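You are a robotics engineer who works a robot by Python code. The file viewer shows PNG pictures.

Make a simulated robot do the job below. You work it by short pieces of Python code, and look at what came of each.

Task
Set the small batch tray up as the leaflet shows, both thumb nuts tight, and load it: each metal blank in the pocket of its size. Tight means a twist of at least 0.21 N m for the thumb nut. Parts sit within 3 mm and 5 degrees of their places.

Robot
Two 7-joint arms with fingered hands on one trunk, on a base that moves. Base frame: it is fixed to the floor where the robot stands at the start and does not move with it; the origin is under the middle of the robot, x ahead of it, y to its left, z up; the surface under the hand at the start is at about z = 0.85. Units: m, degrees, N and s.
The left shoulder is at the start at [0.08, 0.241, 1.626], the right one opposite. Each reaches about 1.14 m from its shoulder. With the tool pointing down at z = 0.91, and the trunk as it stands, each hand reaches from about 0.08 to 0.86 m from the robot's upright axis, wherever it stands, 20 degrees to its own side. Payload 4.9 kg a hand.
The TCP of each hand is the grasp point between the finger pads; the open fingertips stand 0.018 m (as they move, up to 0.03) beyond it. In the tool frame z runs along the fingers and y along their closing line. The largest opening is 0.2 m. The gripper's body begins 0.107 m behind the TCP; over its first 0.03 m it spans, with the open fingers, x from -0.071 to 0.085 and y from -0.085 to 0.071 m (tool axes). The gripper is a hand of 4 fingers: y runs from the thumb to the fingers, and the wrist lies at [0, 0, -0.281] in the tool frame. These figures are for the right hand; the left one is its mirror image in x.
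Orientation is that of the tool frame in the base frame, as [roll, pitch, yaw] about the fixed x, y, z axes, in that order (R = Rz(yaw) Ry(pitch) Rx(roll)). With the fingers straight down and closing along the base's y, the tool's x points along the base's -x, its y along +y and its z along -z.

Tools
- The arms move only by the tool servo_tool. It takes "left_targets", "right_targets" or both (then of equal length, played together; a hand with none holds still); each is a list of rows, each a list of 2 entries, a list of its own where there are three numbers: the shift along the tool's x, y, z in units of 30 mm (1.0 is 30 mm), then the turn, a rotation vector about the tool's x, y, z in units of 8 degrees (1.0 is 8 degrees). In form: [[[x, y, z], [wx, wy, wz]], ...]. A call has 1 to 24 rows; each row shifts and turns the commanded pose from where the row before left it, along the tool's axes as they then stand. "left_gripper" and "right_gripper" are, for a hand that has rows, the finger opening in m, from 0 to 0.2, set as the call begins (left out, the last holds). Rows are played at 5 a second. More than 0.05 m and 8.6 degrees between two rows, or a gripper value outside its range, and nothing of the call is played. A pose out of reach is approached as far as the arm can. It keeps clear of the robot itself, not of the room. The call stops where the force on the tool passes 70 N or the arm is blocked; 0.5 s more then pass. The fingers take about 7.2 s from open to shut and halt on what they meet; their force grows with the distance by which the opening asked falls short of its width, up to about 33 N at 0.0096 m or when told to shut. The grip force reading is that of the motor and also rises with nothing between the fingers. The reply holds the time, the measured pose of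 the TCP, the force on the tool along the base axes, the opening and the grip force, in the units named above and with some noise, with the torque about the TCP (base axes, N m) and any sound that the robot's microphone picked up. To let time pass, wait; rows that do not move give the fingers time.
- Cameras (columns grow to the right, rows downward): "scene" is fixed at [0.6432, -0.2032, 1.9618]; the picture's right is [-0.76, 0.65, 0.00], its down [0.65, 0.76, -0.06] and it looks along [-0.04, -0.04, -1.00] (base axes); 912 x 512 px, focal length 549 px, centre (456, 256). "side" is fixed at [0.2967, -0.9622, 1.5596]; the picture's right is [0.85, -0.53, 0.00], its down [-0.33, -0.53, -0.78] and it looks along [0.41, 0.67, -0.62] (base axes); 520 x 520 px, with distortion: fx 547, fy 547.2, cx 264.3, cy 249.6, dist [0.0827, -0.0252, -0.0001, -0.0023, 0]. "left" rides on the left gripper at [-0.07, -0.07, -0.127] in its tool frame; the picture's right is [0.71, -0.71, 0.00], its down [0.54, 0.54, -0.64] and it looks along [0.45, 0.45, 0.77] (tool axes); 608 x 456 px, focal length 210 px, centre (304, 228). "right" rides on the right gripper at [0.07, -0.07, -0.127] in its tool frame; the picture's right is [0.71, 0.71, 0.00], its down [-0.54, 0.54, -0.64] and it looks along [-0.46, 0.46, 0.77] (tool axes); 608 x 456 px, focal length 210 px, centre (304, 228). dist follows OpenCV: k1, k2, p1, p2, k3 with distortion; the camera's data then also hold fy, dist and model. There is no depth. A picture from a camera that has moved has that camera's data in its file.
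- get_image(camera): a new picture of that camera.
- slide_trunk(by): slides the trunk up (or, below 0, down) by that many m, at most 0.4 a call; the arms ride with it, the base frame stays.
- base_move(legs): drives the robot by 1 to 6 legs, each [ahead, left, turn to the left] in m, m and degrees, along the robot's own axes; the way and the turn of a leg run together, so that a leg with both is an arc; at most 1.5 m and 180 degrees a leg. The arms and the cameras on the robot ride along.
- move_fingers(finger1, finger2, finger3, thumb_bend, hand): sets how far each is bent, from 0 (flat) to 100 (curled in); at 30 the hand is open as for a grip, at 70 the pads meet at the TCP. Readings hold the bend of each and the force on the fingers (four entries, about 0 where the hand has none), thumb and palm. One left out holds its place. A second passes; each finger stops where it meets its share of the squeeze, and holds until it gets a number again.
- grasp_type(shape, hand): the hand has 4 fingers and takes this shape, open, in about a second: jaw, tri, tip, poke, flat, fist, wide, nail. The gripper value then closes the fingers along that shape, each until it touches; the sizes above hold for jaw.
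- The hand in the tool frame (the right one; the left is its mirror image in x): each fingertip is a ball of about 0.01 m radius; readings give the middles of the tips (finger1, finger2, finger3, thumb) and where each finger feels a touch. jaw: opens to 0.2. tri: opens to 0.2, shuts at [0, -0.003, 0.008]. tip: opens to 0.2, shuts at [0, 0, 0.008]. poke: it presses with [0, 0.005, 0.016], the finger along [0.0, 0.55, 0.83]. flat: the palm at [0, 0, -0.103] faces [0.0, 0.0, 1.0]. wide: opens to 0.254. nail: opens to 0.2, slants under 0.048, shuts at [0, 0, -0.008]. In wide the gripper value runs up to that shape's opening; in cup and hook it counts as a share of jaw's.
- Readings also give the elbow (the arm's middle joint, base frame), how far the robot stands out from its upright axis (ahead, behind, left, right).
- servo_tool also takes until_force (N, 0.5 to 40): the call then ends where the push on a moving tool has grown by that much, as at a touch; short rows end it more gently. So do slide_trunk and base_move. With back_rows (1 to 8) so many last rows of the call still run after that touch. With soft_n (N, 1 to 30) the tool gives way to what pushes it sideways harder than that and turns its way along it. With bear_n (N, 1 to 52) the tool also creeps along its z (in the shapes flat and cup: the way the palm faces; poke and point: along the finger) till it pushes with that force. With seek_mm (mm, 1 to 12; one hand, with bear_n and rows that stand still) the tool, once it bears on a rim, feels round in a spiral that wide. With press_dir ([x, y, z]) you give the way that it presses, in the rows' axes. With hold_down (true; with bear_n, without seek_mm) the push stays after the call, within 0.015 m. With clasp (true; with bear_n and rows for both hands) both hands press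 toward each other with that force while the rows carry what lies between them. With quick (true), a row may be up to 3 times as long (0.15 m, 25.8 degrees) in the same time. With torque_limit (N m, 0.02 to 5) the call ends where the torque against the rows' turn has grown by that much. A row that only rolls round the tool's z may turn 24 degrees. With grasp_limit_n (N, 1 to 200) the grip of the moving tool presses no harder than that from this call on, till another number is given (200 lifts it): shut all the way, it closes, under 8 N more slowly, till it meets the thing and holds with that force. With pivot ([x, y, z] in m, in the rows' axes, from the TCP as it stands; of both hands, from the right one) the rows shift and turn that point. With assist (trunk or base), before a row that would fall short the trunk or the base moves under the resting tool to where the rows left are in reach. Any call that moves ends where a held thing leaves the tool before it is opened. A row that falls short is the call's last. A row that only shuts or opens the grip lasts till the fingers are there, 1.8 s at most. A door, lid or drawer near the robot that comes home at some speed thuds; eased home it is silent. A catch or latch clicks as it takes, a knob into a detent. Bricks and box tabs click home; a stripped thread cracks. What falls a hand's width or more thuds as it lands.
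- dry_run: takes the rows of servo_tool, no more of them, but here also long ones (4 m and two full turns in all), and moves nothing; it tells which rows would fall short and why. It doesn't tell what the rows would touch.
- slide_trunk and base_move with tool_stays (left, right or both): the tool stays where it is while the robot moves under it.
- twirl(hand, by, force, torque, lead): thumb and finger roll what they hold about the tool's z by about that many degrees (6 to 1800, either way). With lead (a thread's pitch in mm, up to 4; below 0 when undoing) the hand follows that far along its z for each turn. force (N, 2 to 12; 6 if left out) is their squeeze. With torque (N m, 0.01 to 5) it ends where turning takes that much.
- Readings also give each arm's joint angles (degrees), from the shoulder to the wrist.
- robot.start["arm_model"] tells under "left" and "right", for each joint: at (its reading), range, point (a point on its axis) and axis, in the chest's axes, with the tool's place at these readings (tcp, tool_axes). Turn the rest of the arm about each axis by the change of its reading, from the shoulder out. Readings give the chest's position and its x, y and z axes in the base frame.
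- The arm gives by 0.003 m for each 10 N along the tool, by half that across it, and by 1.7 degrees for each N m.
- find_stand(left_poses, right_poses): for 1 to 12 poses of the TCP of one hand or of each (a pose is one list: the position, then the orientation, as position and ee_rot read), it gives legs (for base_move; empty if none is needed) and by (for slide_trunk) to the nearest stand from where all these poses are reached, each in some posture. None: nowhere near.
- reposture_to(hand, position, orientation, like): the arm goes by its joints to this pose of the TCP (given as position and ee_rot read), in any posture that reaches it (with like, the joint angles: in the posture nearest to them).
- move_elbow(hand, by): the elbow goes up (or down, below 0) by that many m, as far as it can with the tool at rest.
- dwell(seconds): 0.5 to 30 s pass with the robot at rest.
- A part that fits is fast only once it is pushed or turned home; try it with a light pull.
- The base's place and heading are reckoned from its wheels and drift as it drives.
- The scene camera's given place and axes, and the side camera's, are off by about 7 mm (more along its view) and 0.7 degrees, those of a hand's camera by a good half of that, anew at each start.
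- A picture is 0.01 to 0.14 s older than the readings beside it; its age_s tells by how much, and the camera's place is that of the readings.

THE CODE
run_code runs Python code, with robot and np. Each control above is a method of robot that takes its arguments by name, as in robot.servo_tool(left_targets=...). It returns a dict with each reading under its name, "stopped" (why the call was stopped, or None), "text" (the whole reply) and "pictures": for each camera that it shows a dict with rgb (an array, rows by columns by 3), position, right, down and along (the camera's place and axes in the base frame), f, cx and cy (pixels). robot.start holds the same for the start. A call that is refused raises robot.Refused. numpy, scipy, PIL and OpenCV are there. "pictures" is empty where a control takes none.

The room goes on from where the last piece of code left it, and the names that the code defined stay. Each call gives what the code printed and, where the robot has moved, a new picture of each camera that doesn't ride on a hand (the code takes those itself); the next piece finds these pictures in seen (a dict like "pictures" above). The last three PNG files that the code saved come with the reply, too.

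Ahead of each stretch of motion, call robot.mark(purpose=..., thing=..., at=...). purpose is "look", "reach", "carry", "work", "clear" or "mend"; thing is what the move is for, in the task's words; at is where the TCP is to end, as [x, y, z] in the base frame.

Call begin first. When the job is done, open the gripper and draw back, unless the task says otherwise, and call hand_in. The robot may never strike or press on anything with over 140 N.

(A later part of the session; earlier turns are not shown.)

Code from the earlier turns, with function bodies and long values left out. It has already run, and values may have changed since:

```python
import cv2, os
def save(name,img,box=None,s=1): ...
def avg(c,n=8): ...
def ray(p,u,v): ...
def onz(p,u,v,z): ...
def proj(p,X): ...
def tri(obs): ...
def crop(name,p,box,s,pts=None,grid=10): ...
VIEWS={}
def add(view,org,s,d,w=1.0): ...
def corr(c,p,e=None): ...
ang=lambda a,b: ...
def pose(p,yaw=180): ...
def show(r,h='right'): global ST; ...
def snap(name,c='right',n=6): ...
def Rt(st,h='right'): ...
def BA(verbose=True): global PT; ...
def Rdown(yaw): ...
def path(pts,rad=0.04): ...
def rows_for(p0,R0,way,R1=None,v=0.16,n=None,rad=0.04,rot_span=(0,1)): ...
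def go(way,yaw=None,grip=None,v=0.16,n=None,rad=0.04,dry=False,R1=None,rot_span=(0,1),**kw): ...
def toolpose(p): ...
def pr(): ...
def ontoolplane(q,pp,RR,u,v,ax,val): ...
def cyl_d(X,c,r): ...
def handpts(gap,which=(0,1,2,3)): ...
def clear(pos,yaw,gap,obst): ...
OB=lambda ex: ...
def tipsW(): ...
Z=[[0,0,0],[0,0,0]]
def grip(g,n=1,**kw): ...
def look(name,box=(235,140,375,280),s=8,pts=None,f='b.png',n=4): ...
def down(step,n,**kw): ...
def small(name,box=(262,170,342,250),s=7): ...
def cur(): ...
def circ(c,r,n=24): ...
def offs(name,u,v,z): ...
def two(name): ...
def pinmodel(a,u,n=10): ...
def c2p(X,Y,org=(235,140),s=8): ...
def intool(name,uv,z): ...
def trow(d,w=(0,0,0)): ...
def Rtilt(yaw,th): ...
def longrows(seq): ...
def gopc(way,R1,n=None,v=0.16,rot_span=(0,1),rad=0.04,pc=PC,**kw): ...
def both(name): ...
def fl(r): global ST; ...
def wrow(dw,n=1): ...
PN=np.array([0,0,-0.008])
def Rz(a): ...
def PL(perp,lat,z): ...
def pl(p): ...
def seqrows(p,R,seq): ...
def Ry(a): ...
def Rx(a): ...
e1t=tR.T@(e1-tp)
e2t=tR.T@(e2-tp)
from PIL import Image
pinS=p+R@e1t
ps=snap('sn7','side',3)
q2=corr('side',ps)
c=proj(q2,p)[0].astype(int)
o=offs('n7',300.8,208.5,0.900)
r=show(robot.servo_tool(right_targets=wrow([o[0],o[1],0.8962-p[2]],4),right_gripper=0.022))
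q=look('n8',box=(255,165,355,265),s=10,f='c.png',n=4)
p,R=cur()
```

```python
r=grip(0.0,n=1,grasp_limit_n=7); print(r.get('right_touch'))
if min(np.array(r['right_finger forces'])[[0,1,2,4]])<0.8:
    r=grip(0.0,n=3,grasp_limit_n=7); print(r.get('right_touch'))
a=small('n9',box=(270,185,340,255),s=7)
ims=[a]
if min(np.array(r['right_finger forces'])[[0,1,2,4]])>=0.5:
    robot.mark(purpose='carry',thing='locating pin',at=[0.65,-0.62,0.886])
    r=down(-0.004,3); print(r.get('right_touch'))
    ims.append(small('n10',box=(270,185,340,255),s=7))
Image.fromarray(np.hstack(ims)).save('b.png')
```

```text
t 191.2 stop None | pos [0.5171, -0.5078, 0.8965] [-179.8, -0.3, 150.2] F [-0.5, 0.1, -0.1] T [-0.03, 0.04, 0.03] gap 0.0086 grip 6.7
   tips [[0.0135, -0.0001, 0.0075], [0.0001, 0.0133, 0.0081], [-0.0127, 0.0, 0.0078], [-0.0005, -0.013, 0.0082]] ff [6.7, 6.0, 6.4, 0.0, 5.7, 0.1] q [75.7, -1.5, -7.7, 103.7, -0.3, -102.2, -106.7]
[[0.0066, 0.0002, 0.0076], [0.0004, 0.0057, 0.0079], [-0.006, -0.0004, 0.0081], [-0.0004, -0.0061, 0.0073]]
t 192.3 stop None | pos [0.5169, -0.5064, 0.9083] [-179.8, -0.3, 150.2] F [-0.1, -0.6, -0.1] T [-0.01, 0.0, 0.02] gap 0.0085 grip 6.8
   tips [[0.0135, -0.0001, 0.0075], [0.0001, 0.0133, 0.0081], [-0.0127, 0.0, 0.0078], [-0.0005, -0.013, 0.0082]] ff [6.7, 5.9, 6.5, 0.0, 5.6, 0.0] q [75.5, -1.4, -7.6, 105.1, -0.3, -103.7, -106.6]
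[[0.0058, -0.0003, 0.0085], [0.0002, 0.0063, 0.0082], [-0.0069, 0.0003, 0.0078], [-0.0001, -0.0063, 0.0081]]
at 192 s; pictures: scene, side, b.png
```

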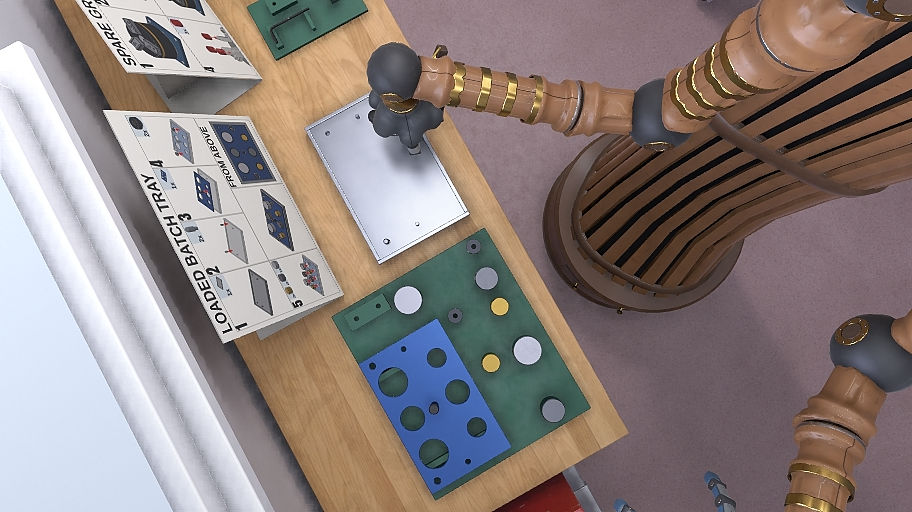

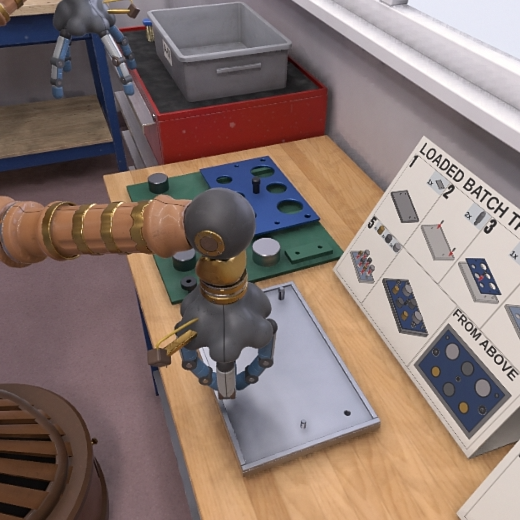

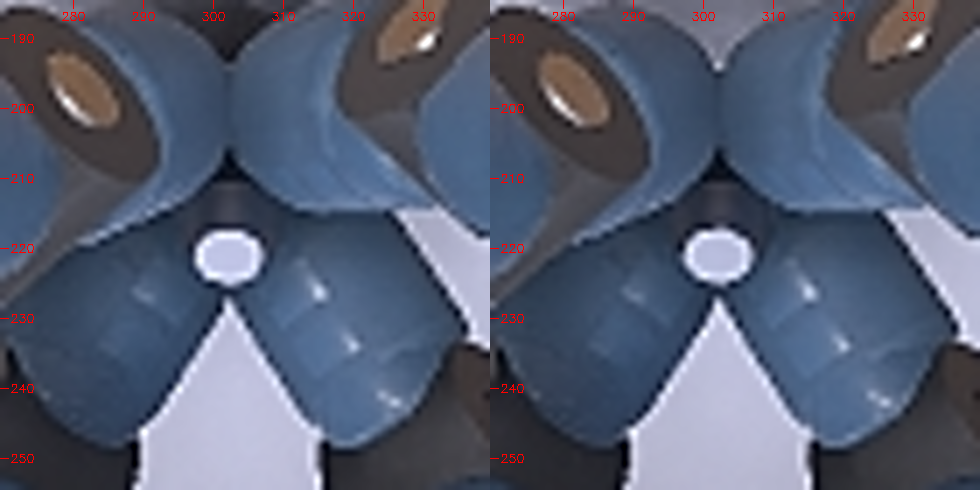

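```python
r=go([np.array([0.545,-0.528,0.921]),np.array([0.650,-0.620,0.922])],yaw=124,v=0.08)
print(r.get('right_touch'))
q=look('n11',box=(262,155,342,245),s=11,f='c.png',n=4,pts=[[0.650,-0.620,0.866]])
Image.fromarray(np.hstack([crop(None,VIEWS[k][1],(280,195,325,240),8) for k in ('t4','t5','n10','n11')])).save('b.png')
```

```text
t 196.0 stop None | pos [0.6487, -0.6199, 0.9214] [179.8, 0.3, 123.9] F [-0.3, -0.4, 0.3] T [0.02, 0.02, 0.03] gap 0.0086 grip 6.9
   tips [[0.0135, -0.0001, 0.0075], [-0.0004, 0.0137, 0.0082], [-0.0127, 0.0, 0.0078], [-0.0005, -0.013, 0.0082]] ff [6.8, 5.9, 6.5, 0.1, 6.1, 0.0] q [72.4, 21.1, -8.6, 78.7, 3.3, -99.1, -76.1]
[[0.0059, 0.0002, 0.008], [-0.0004, 0.0056, 0.0076], [-0.0056, 0.0, 0.0078], [-0.0005, -0.006, 0.0084]]
at 196 s; pictures: scene, side, c.png, b.png
```

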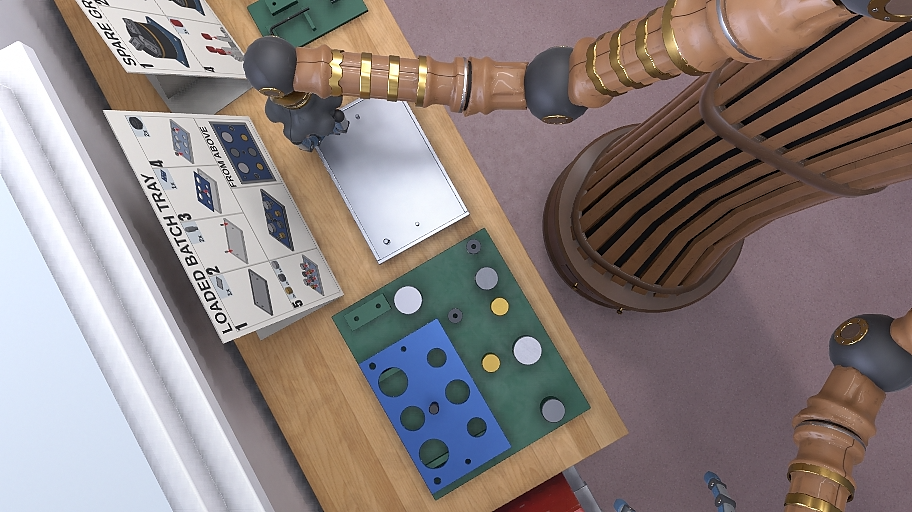

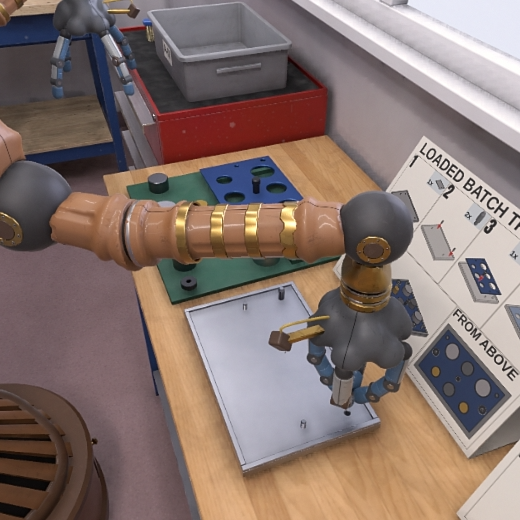

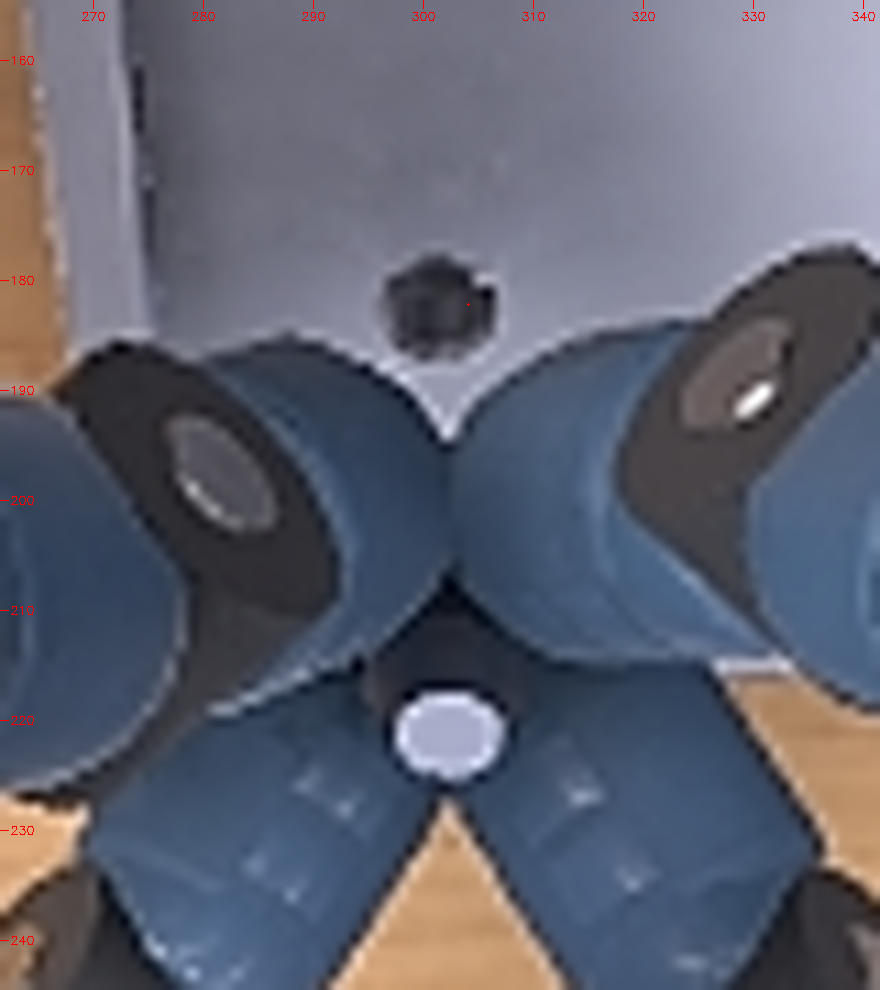

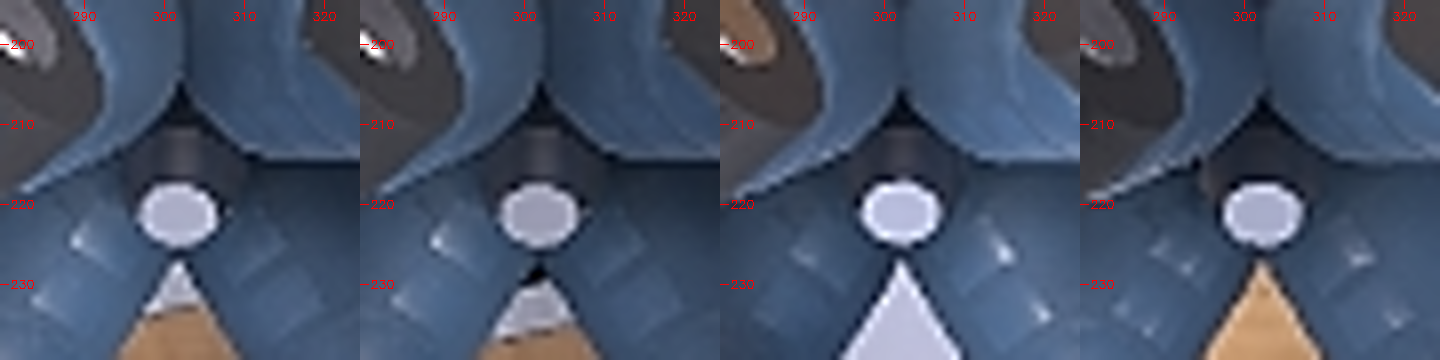

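```python
o=offs('n11',301.2,182.4,0.866); p,R=cur(); tipo=R@np.array([0,0,0.030]); print(o,tipo,p+o)
r=show(robot.servo_tool(right_targets=wrow([o[0]-tipo[0],o[1]-tipo[1],0.899-p[2]],4)))
robot.mark(purpose='work',thing='locating pin',at=[0.649,-0.621,0.886])
r=down(0.001,11,until_force=4); print(r.get('right_touch'), r.get('sound'))
q=look('n12',box=(262,165,342,255),s=11,f='c.png',n=3)
```

```text
[ 0.0006 -0.0012 -0.0564] [ 0.0001 -0.0001 -0.03  ] [ 0.6495 -0.6219  0.8655]
t 197.3 stop None | pos [0.6496, -0.6212, 0.8982] [179.8, 0.3, 123.9] F [-0.9, -0.2, -0.1] T [-0.01, 0.02, -0.04] gap 0.0086 grip 6.9
   tips [[0.0135, -0.0001, 0.0075], [-0.0004, 0.0137, 0.0082], [-0.0127, 0.0, 0.0078], [-0.0005, -0.013, 0.0082]] ff [6.7, 5.8, 6.6, 0.0, 6.2, 0.0] q [72.2, 21.1, -8.5, 75.5, 3.2, -95.9, -76.3]
t 199.8 stop stopped in row 10 (right hand): the force on the tool changed by as much as was asked; the commanded pose now lies on the row's line, as far along as the tool got | pos [0.6516, -0.6221, 0.8924] [179.9, 0.3, 123.9] F [-1.3, -0.6, -0.1] T [-0.04, 0.07, -0.04] gap 0.0086 grip 6.9
   tips [[0.0135, -0.0001, 0.0075], [-0.0004, 0.0137, 0.0082], [-0.0127, 0.0, 0.0078], [-0.0005, -0.013, 0.0082]] ff [6.8, 5.4, 6.4, 0.2, 7.0, 0.0] q [72.1, 21.2, -8.4, 74.4, 3.2, -94.9, -76.2]
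[[0.0058, 0.0009, 0.008], [0.0003, 0.0061, 0.0082], [-0.0055, -0.0001, 0.0079], [0.0004, -0.0056, 0.0078]] None
at 200 s; pictures: scene, side, c.png
```

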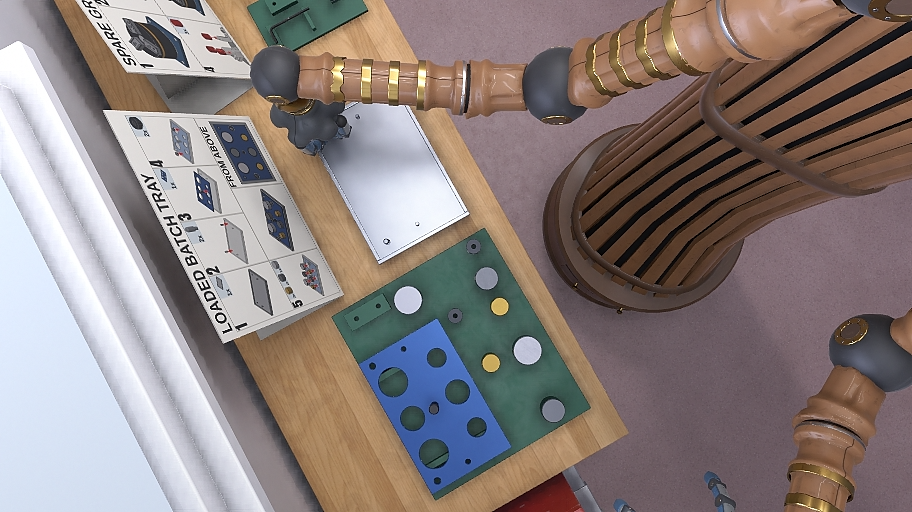

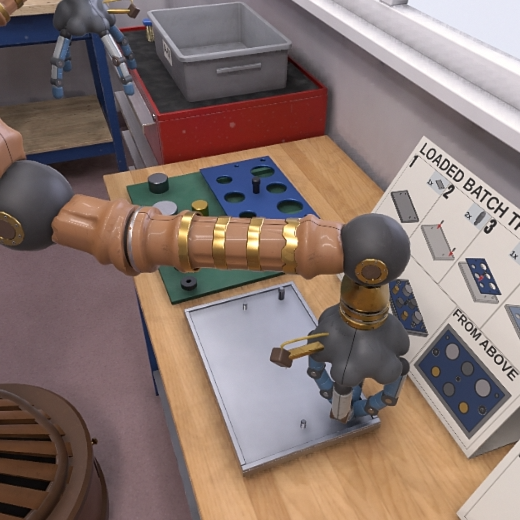

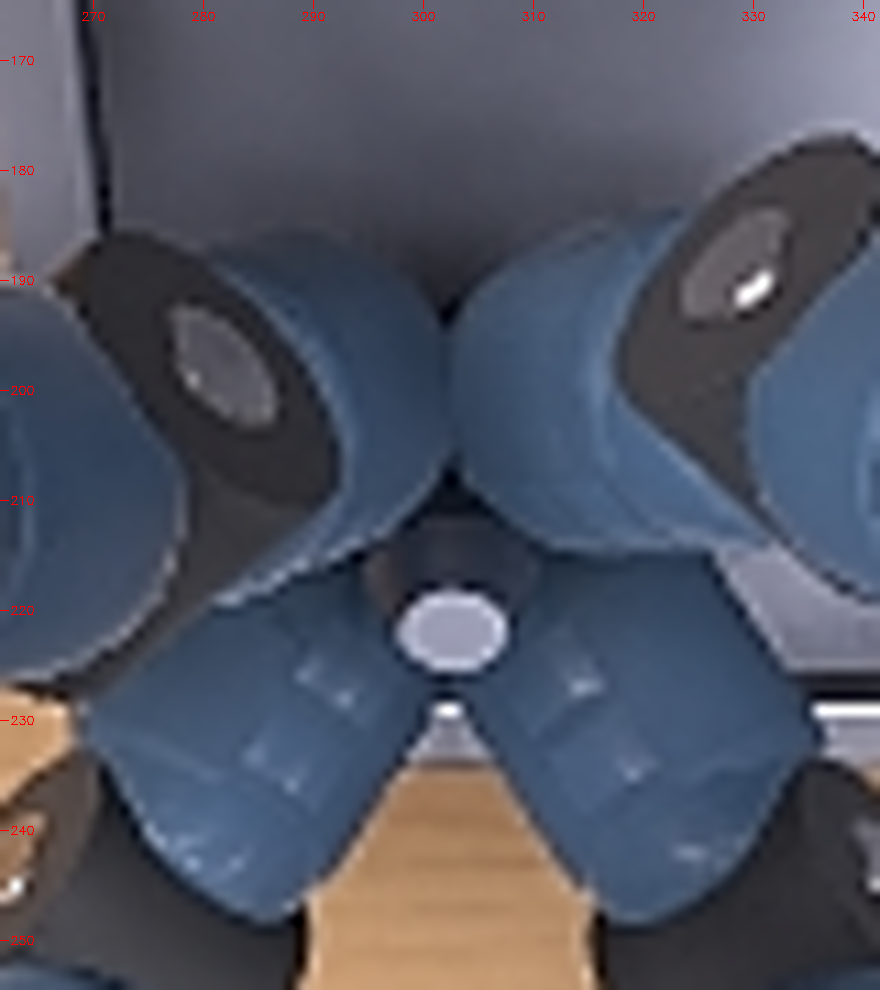

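```python
r=show(robot.servo_tool(right_targets=wrow([-0.0008,0.0,0],1)+[Z]*6,bear_n=12))
print('\n'.join(l for l in r['text'].split('\n') if not l.startswith('left')))
q=look('n13',box=(262,165,342,255),s=11,f='c.png',n=3)
```

```text
t 201.7 stop None | pos [0.6493, -0.6212, 0.8877] [-180.0, 0.5, 123.8] F [-1.1, -1.0, 7.7] T [0.0, 0.04, 0.0] gap 0.0087 grip 7.0
   tips [[0.0135, -0.0001, 0.0075], [-0.0004, 0.0137, 0.0082], [-0.0127, 0.0, 0.0078], [0.0, -0.0137, 0.0068]] ff [8.0, 6.1, 7.6, 0.1, 8.3, 0.0] q [72.0, 21.3, -8.4, 73.4, 3.1, -93.9, -76.3]
time_s: 201.7
right_position: [0.6493, -0.6212, 0.8877]
right_ee_rot: [-180.0, 0.5, 123.8]
right_ft_force: [-1.1, -1.0, 7.7]
right_mean force: [-1.36, -0.73, 8.4]
right_ft_torque: [0.0, 0.04, 0.0]
right_finger_gap: 0.0087
right_grasp_force: 7.0
right_shape: jaw
right_bend: [69.0, 69.0, 69.0, 68.0]
right_finger forces: [8.0, 6.1, 7.6, 0.1, 8.3, 0.0]
right_fingertips: [[0.0135, -0.0001, 0.0075], [-0.0004, 0.0137, 0.0082], [-0.0127, 0.0, 0.0078], [0.0, -0.0137, 0.0068]]
right_touch: [[0.006, -0.0004, 0.0086], [0.0005, 0.0062, 0.0069], [-0.0053, 0.0001, 0.0078], [-0.0003, -0.0058, 0.008]]
right_joint angles: [72.0, 21.3, -8.4, 73.4, 3.1, -93.9, -76.3]
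right_elbow: [0.3409, -0.337, 1.1781]
right joints allow a turn about the tool's z of: [260.0, -100.0]
trunk travel left (down, up): [-0.598, 0.242]
robot x, y, heading: [0.046, 0.0071, 21.5]
stands out: [0.791, 0.3, 0.345, 0.879]
chest position: [0.0503, 0.0064, 1.5804]
chest axes: [[0.9307, 0.3657, -0.0027], [-0.3657, 0.9307, 0.0016], [0.0031, -0.0005, 1.0]]
heard: snap
at 202 s; pictures: scene, side, c.png
```

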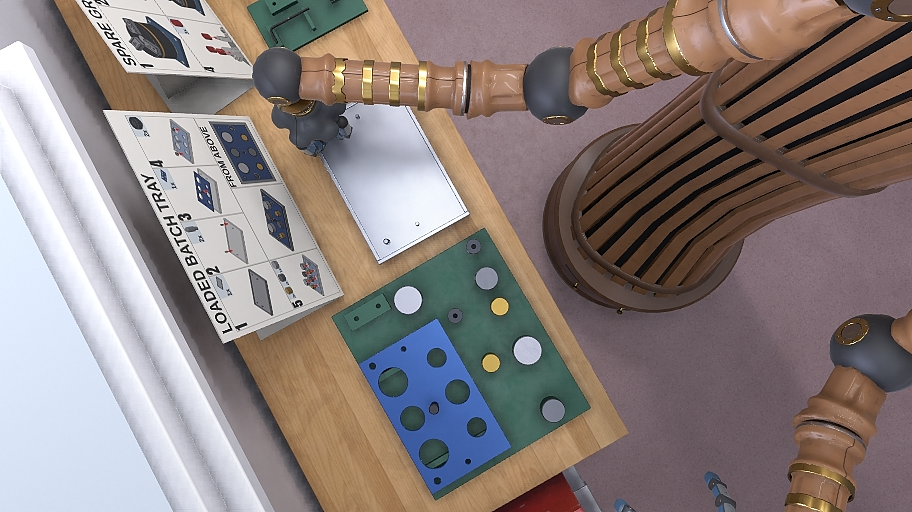

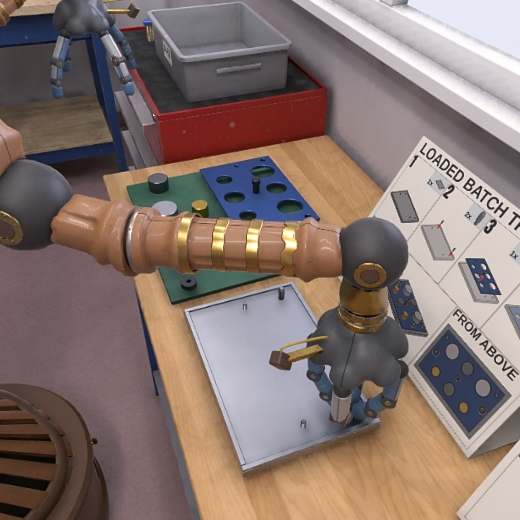

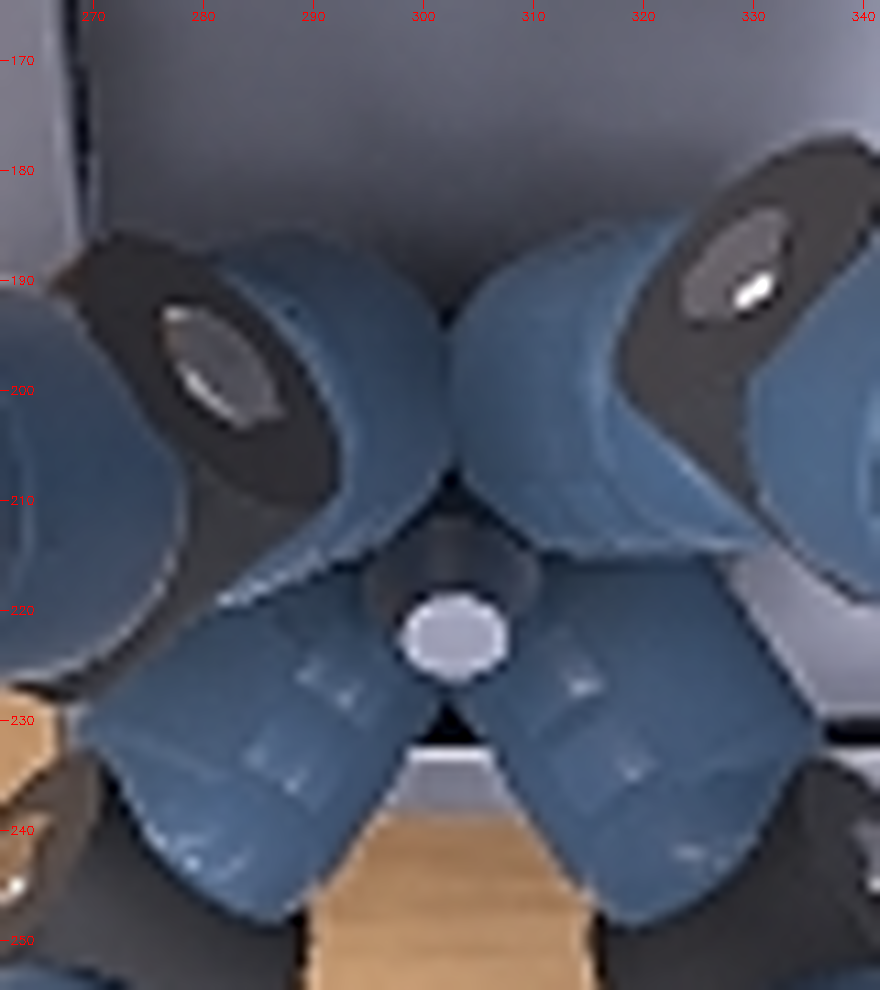

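```python
r=show(robot.servo_tool(right_targets=wrow([0,0,0.0033],2)+[Z]*2)); print(r.get('right_mean force'), r.get('heard'))
print({k:np.round(v,4).tolist() for k,v in PT.items()})
```

```text
t 202.6 stop None | pos [0.6492, -0.6211, 0.888] [-180.0, 0.5, 123.8] F [-0.8, -2.5, 3.0] T [-0.02, -0.03, 0.01] gap 0.0087 grip 7.5
   tips [[0.0135, -0.0001, 0.0075], [-0.0004, 0.0137, 0.0082], [-0.0127, 0.0, 0.0078], [0.0, -0.0137, 0.0068]] ff [7.1, 5.8, 7.5, 0.0, 7.5, 0.0] q [72.0, 21.2, -8.3, 73.7, 3.1, -94.1, -76.3]
[-0.61, -1.85, 2.82] None
{'alu1': [0.7403, -0.2542, 0.8903], 'alu2': [0.6255, -0.03, 0.8903], 'brass1': [0.6114, -0.1291, 0.8897], 'brass2': [0.6948, -0.0565, 0.8896], 'f1': [0.8102, -0.2999, 0.944], 'f2': [0.829, -0.2605, 0.9442], 'f3': [0.8677, -0.2793, 0.9443], 'hFR': [0.8601, -0.3128, 0.8704], 'hNL': [0.7789, -0.263, 0.8702], 'hNR': [0.7727, -0.2975, 0.8703], 'hole1': [0.6998, -0.3703, 0.8666], 'hole2': [0.6515, -0.6203, 0.8665], 'knob': [0.8331, -0.0628, 0.9121], 'lL': [0.8929, 0.007, 0.8781], 'lR': [0.8663, -0.1497, 0.8781], 'mF': [0.8815, -0.0716, 0.8781], 'mFR': [0.8825, -0.3278, 0.8589], 'mN': [0.7814, -0.0547, 0.8782], 'mNL': [0.601, 0.1413, 0.8589], 'mNR': [0.5316, -0.268, 0.8589], 'nut1': [0.5742, -0.2522, 0.8767], 'nut2': [0.6904, -0.1706, 0.8767], 'pFL': [0.945, 0.0641, 0.8781], 'pFR': [0.8963, -0.2198, 0.8781], 'pNL': [0.7693, 0.0932, 0.8781], 'pNR': [0.7208, -0.1899, 0.878], 'phL': [0.9211, 0.0507, 0.8782], 'phR': [0.8779, -0.1997, 0.8782], 'pinA': [0.8442, -0.2918, 0.8952], 'pinB': [0.7951, -0.2833, 0.8952], 'sL': [0.7966, 0.0214, 0.8781], 'sR': [0.7706, -0.1312, 0.8781], 'shL': [0.8519, 0.0605, 0.8782], 'shR': [0.8096, -0.1861, 0.8783], 'steel1': [0.5957, -0.1874, 0.8897], 'steel2': [0.6618, 0.0894, 0.8897], 'stud1': [0.6311, -0.3591, 0.8802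], 'stud2': [0.5839, -0.6047, 0.88], 'tFL': [0.7413, -0.3464, 0.8706], 'tFR': [0.6811, -0.658, 0.8709], 'tNL': [0.5376, -0.3078, 0.8707], 'tNR': [0.4774, -0.6181, 0.8707], 'th': [0.849, -0.3184, 0.9441]}
at 203 s; pictures: scene, side
```

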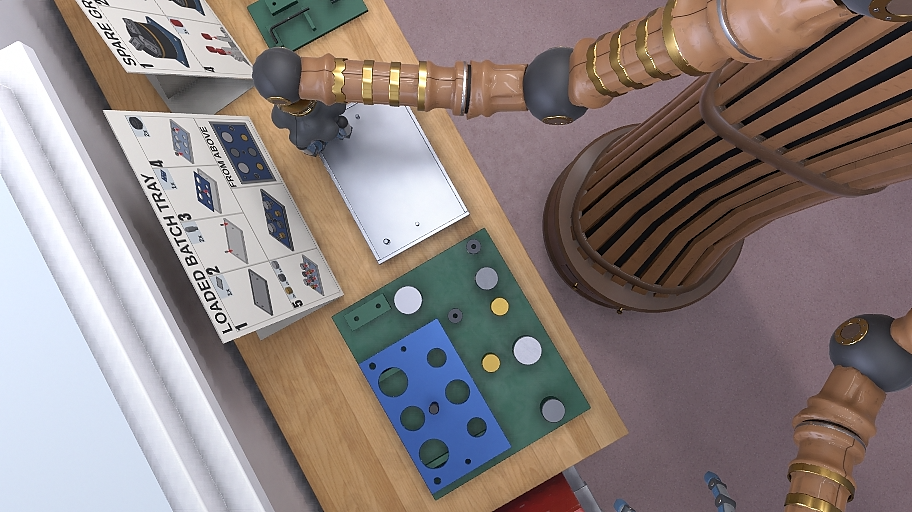

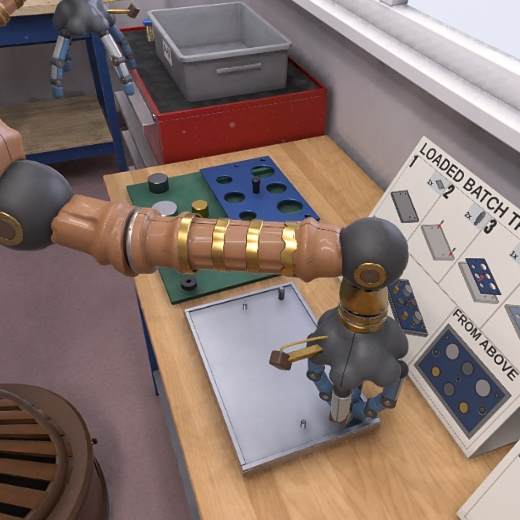

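```python
r=show(robot.servo_tool(right_targets=wrow([0,0,0.0028],2)+[Z]*2)); print(r.get('right_mean force'), r.get('heard'))
Image.fromarray(np.hstack([crop(None,VIEWS['n13'][1],(270,185,340,255),7),small('n14',(270,185,340,255),7)])).save('b.png')
# plate pictures for planning
ps=snap('sideP','side',6); q2=corr('side',ps); crop('a.png',q2,(190,145,330,250),9)
pc=snap('sceneP','scene',6); S=corr('scene',pc); crop('c.png',S,(350,305,530,505),6)
```

```text
t 203.5 stop None | pos [0.6499, -0.6207, 0.8872] [180.0, 0.4, 123.7] F [0.7, -2.6, -2.7] T [-0.07, 0.0, 0.03] gap 0.0086 grip 6.7
   tips [[0.0135, -0.0001, 0.0075], [-0.0004, 0.0137, 0.0082], [-0.0127, 0.0, 0.0078], [0.0, -0.0137, 0.0068]] ff [5.7, 5.3, 7.4, 0.1, 6.5, 0.0] q [72.0, 20.9, -8.3, 74.2, 3.1, -94.3, -76.3]
[0.32, -2.73, -2.97] None
at 204 s; pictures: scene, side, b.png, a.png, c.png
```

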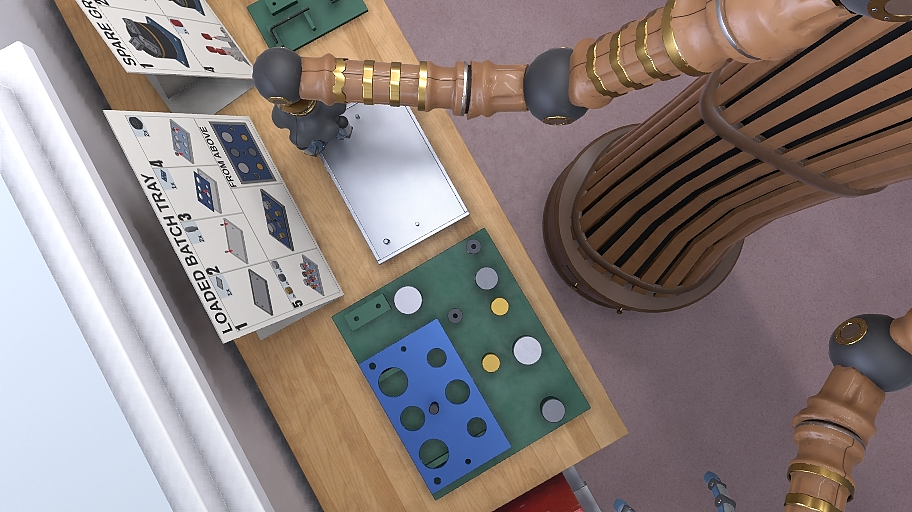

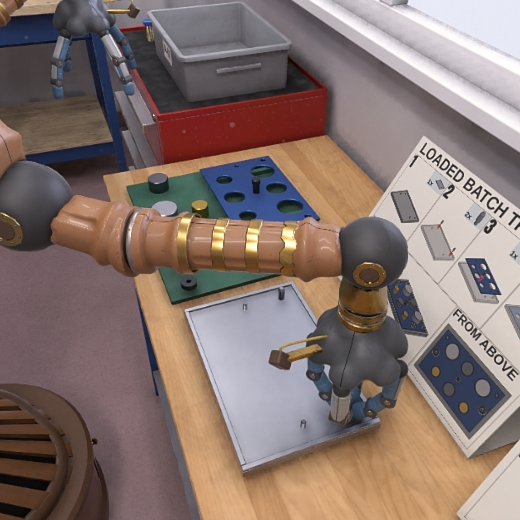

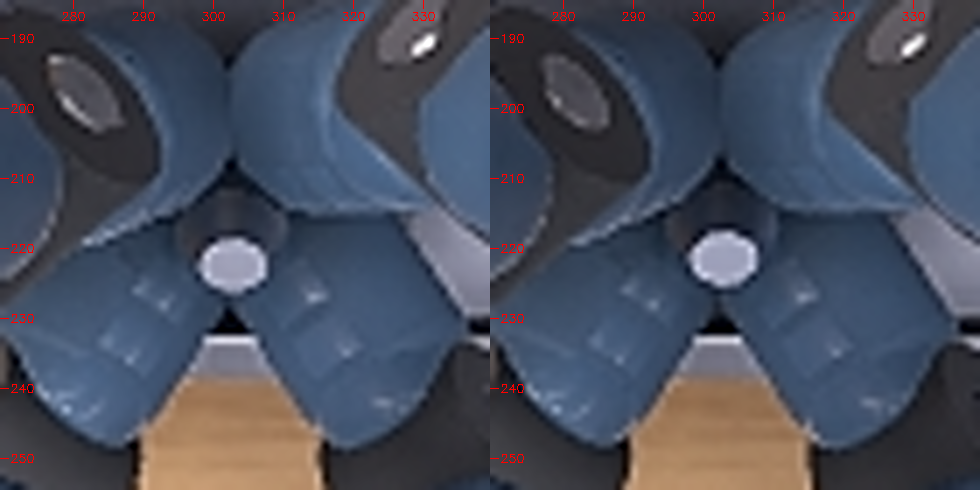

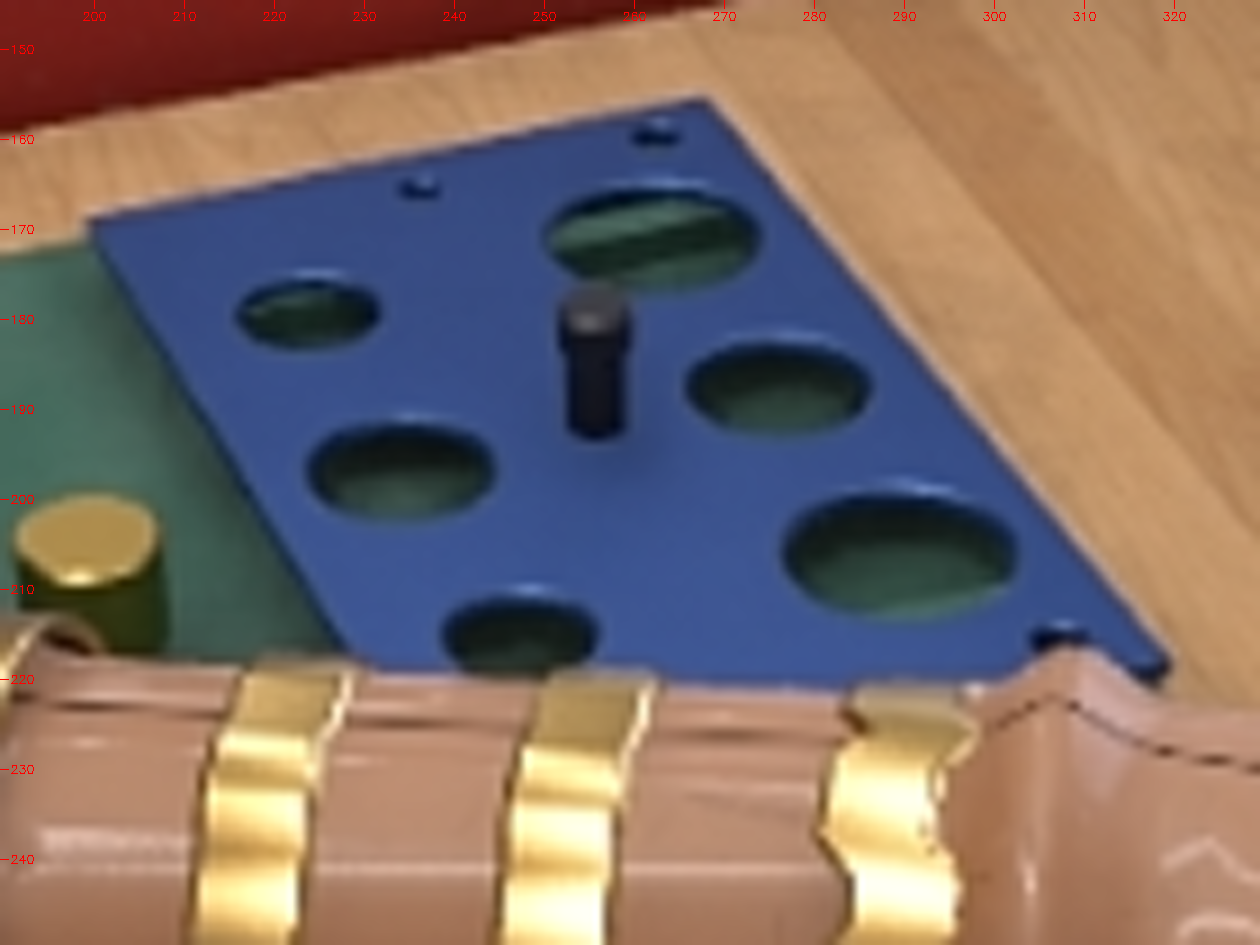

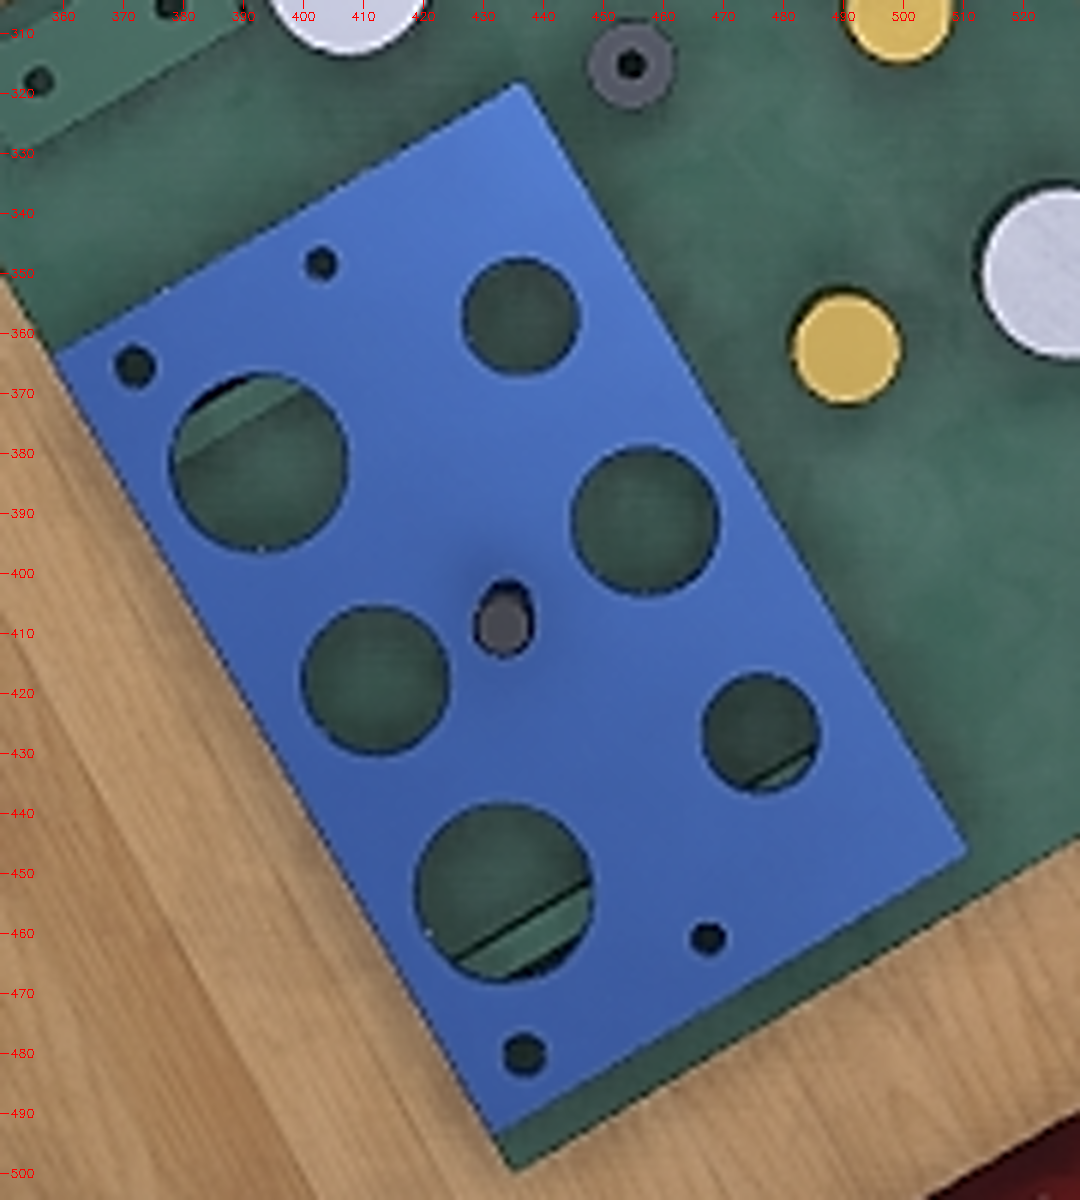

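```python
pA=VIEWS['n13'][1]; qA=corr('right',pA); tp,tR=toolpose(pA)
im=cv2.resize(pA['rgb'],None,fx=2,fy=2)
K=np.r_[PT['knob'][:2],0.901]
for yaw in range(-56,304,15):
    for k,col in (('phL',(255,0,0)),('phR',(0,160,0))):
        t=Rdown(yaw).T@(PT[k]-K); u,v=proj(qA,tp+tR@t)[0]
        cv2.circle(im,(int(2*u),int(2*v)),3,col,-1); cv2.putText(im,str(yaw),(int(2*u)+4,int(2*v)+(12 if k=='phL' else -2)),0,0.45,col,1)
Image.fromarray(im).save('a.png')
```

```text
at 204 s; pictures: a.png
```

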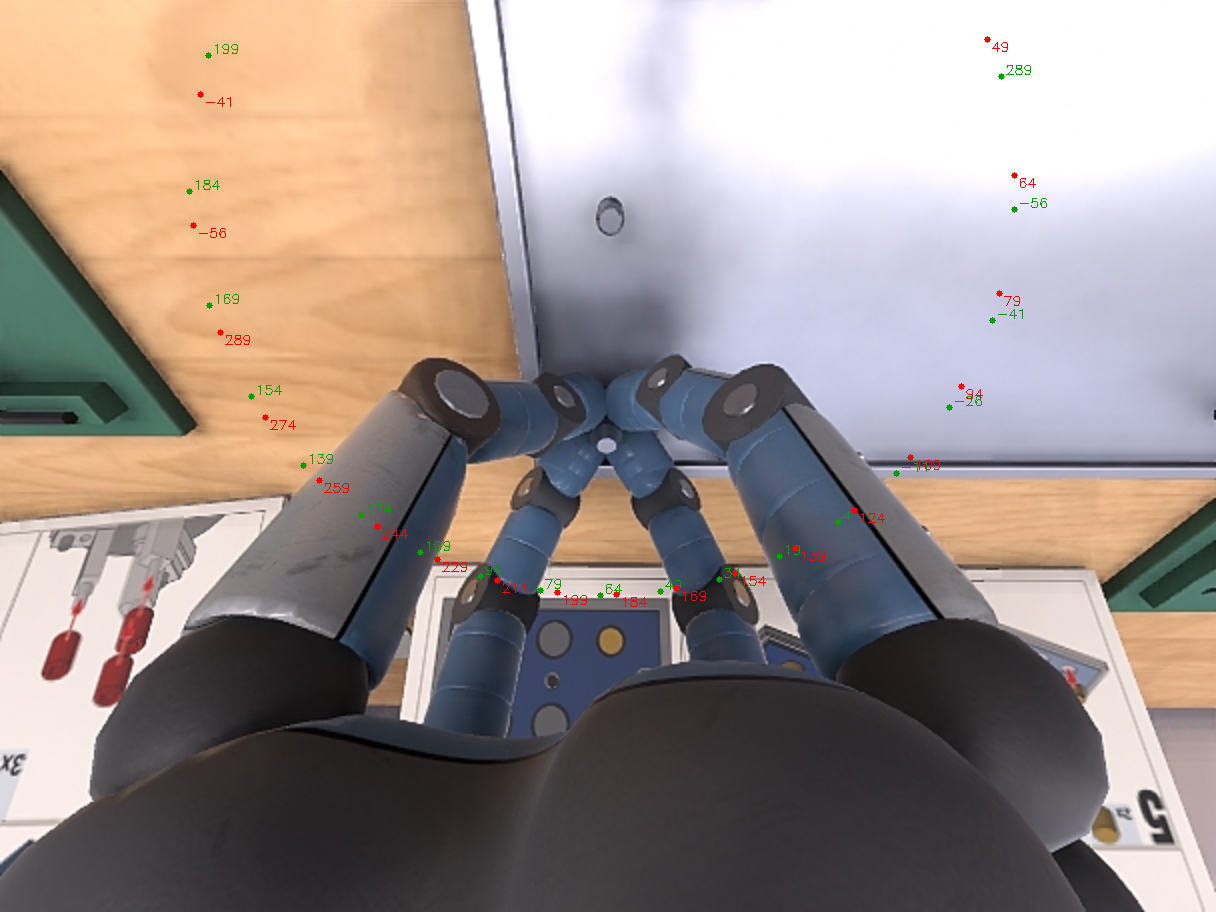

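```python
robot.mark(purpose='clear',thing='locating pin',at=[0.65,-0.621,0.93])
r=grip(0.026,n=1,grasp_limit_n=200)
kn=PT['knob']
robot.mark(purpose='reach',thing='blue plate, by its knob',at=[float(kn[0]),float(kn[1]),0.901])
p,R=cur()
r=go([np.r_[p[:2],0.955],np.array([0.73,-0.33,0.975]),np.r_[kn[:2],0.975],np.r_[kn[:2],0.938]],yaw=68,grip=0.04,n=24,rad=0.03)
q=look('k1',box=(255,150,355,250),s=10,f='c.png',n=4,pts=[kn,np.r_[kn[:2],0.878]])
crop('b.png',q,(0,0,608,456),2,pts=proj(q,np.array([PT[k] for k in ('phL','phR','shL','shR','pFL','pFR','pNL','pNR')])),grid=50)
```

```text
t 205.1 stop None | pos [0.6494, -0.6205, 0.8875] [179.9, 0.4, 123.7] F [-0.4, 0.4, -1.5] T [-0.01, 0.01, 0.03] gap 0.0258 grip 0.0
   tips [[0.0218, -0.0004, 0.007], [0.0001, 0.0226, 0.0084], [-0.023, 0.0001, 0.0082], [0.0007, -0.0229, 0.0082]] ff [0.1, 0.0, 0.0, 0.1, 0.0, 0.1] q [72.0, 21.0, -8.3, 74.1, 3.2, -94.4, -76.4]
t 210.4 stop None | pos [0.8328, -0.0617, 0.9407] [180.0, 0.0, 68.1] F [-0.5, 0.6, 0.4] T [-0.01, -0.05, 0.03] gap 0.0404 grip 0.0
   tips [[0.0298, -0.0002, 0.0088], [-0.0001, 0.0291, 0.0084], [-0.0291, 0.0, 0.0078], [0.001, -0.0298, 0.0073]] ff [0.0, 0.0, 0.0, 0.0, 0.1, 0.0] q [20.9, 24.3, -15.7, 77.2, 6.5, -100.3, 38.0]
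at 210 s; pictures: scene, side, c.png, b.png
```

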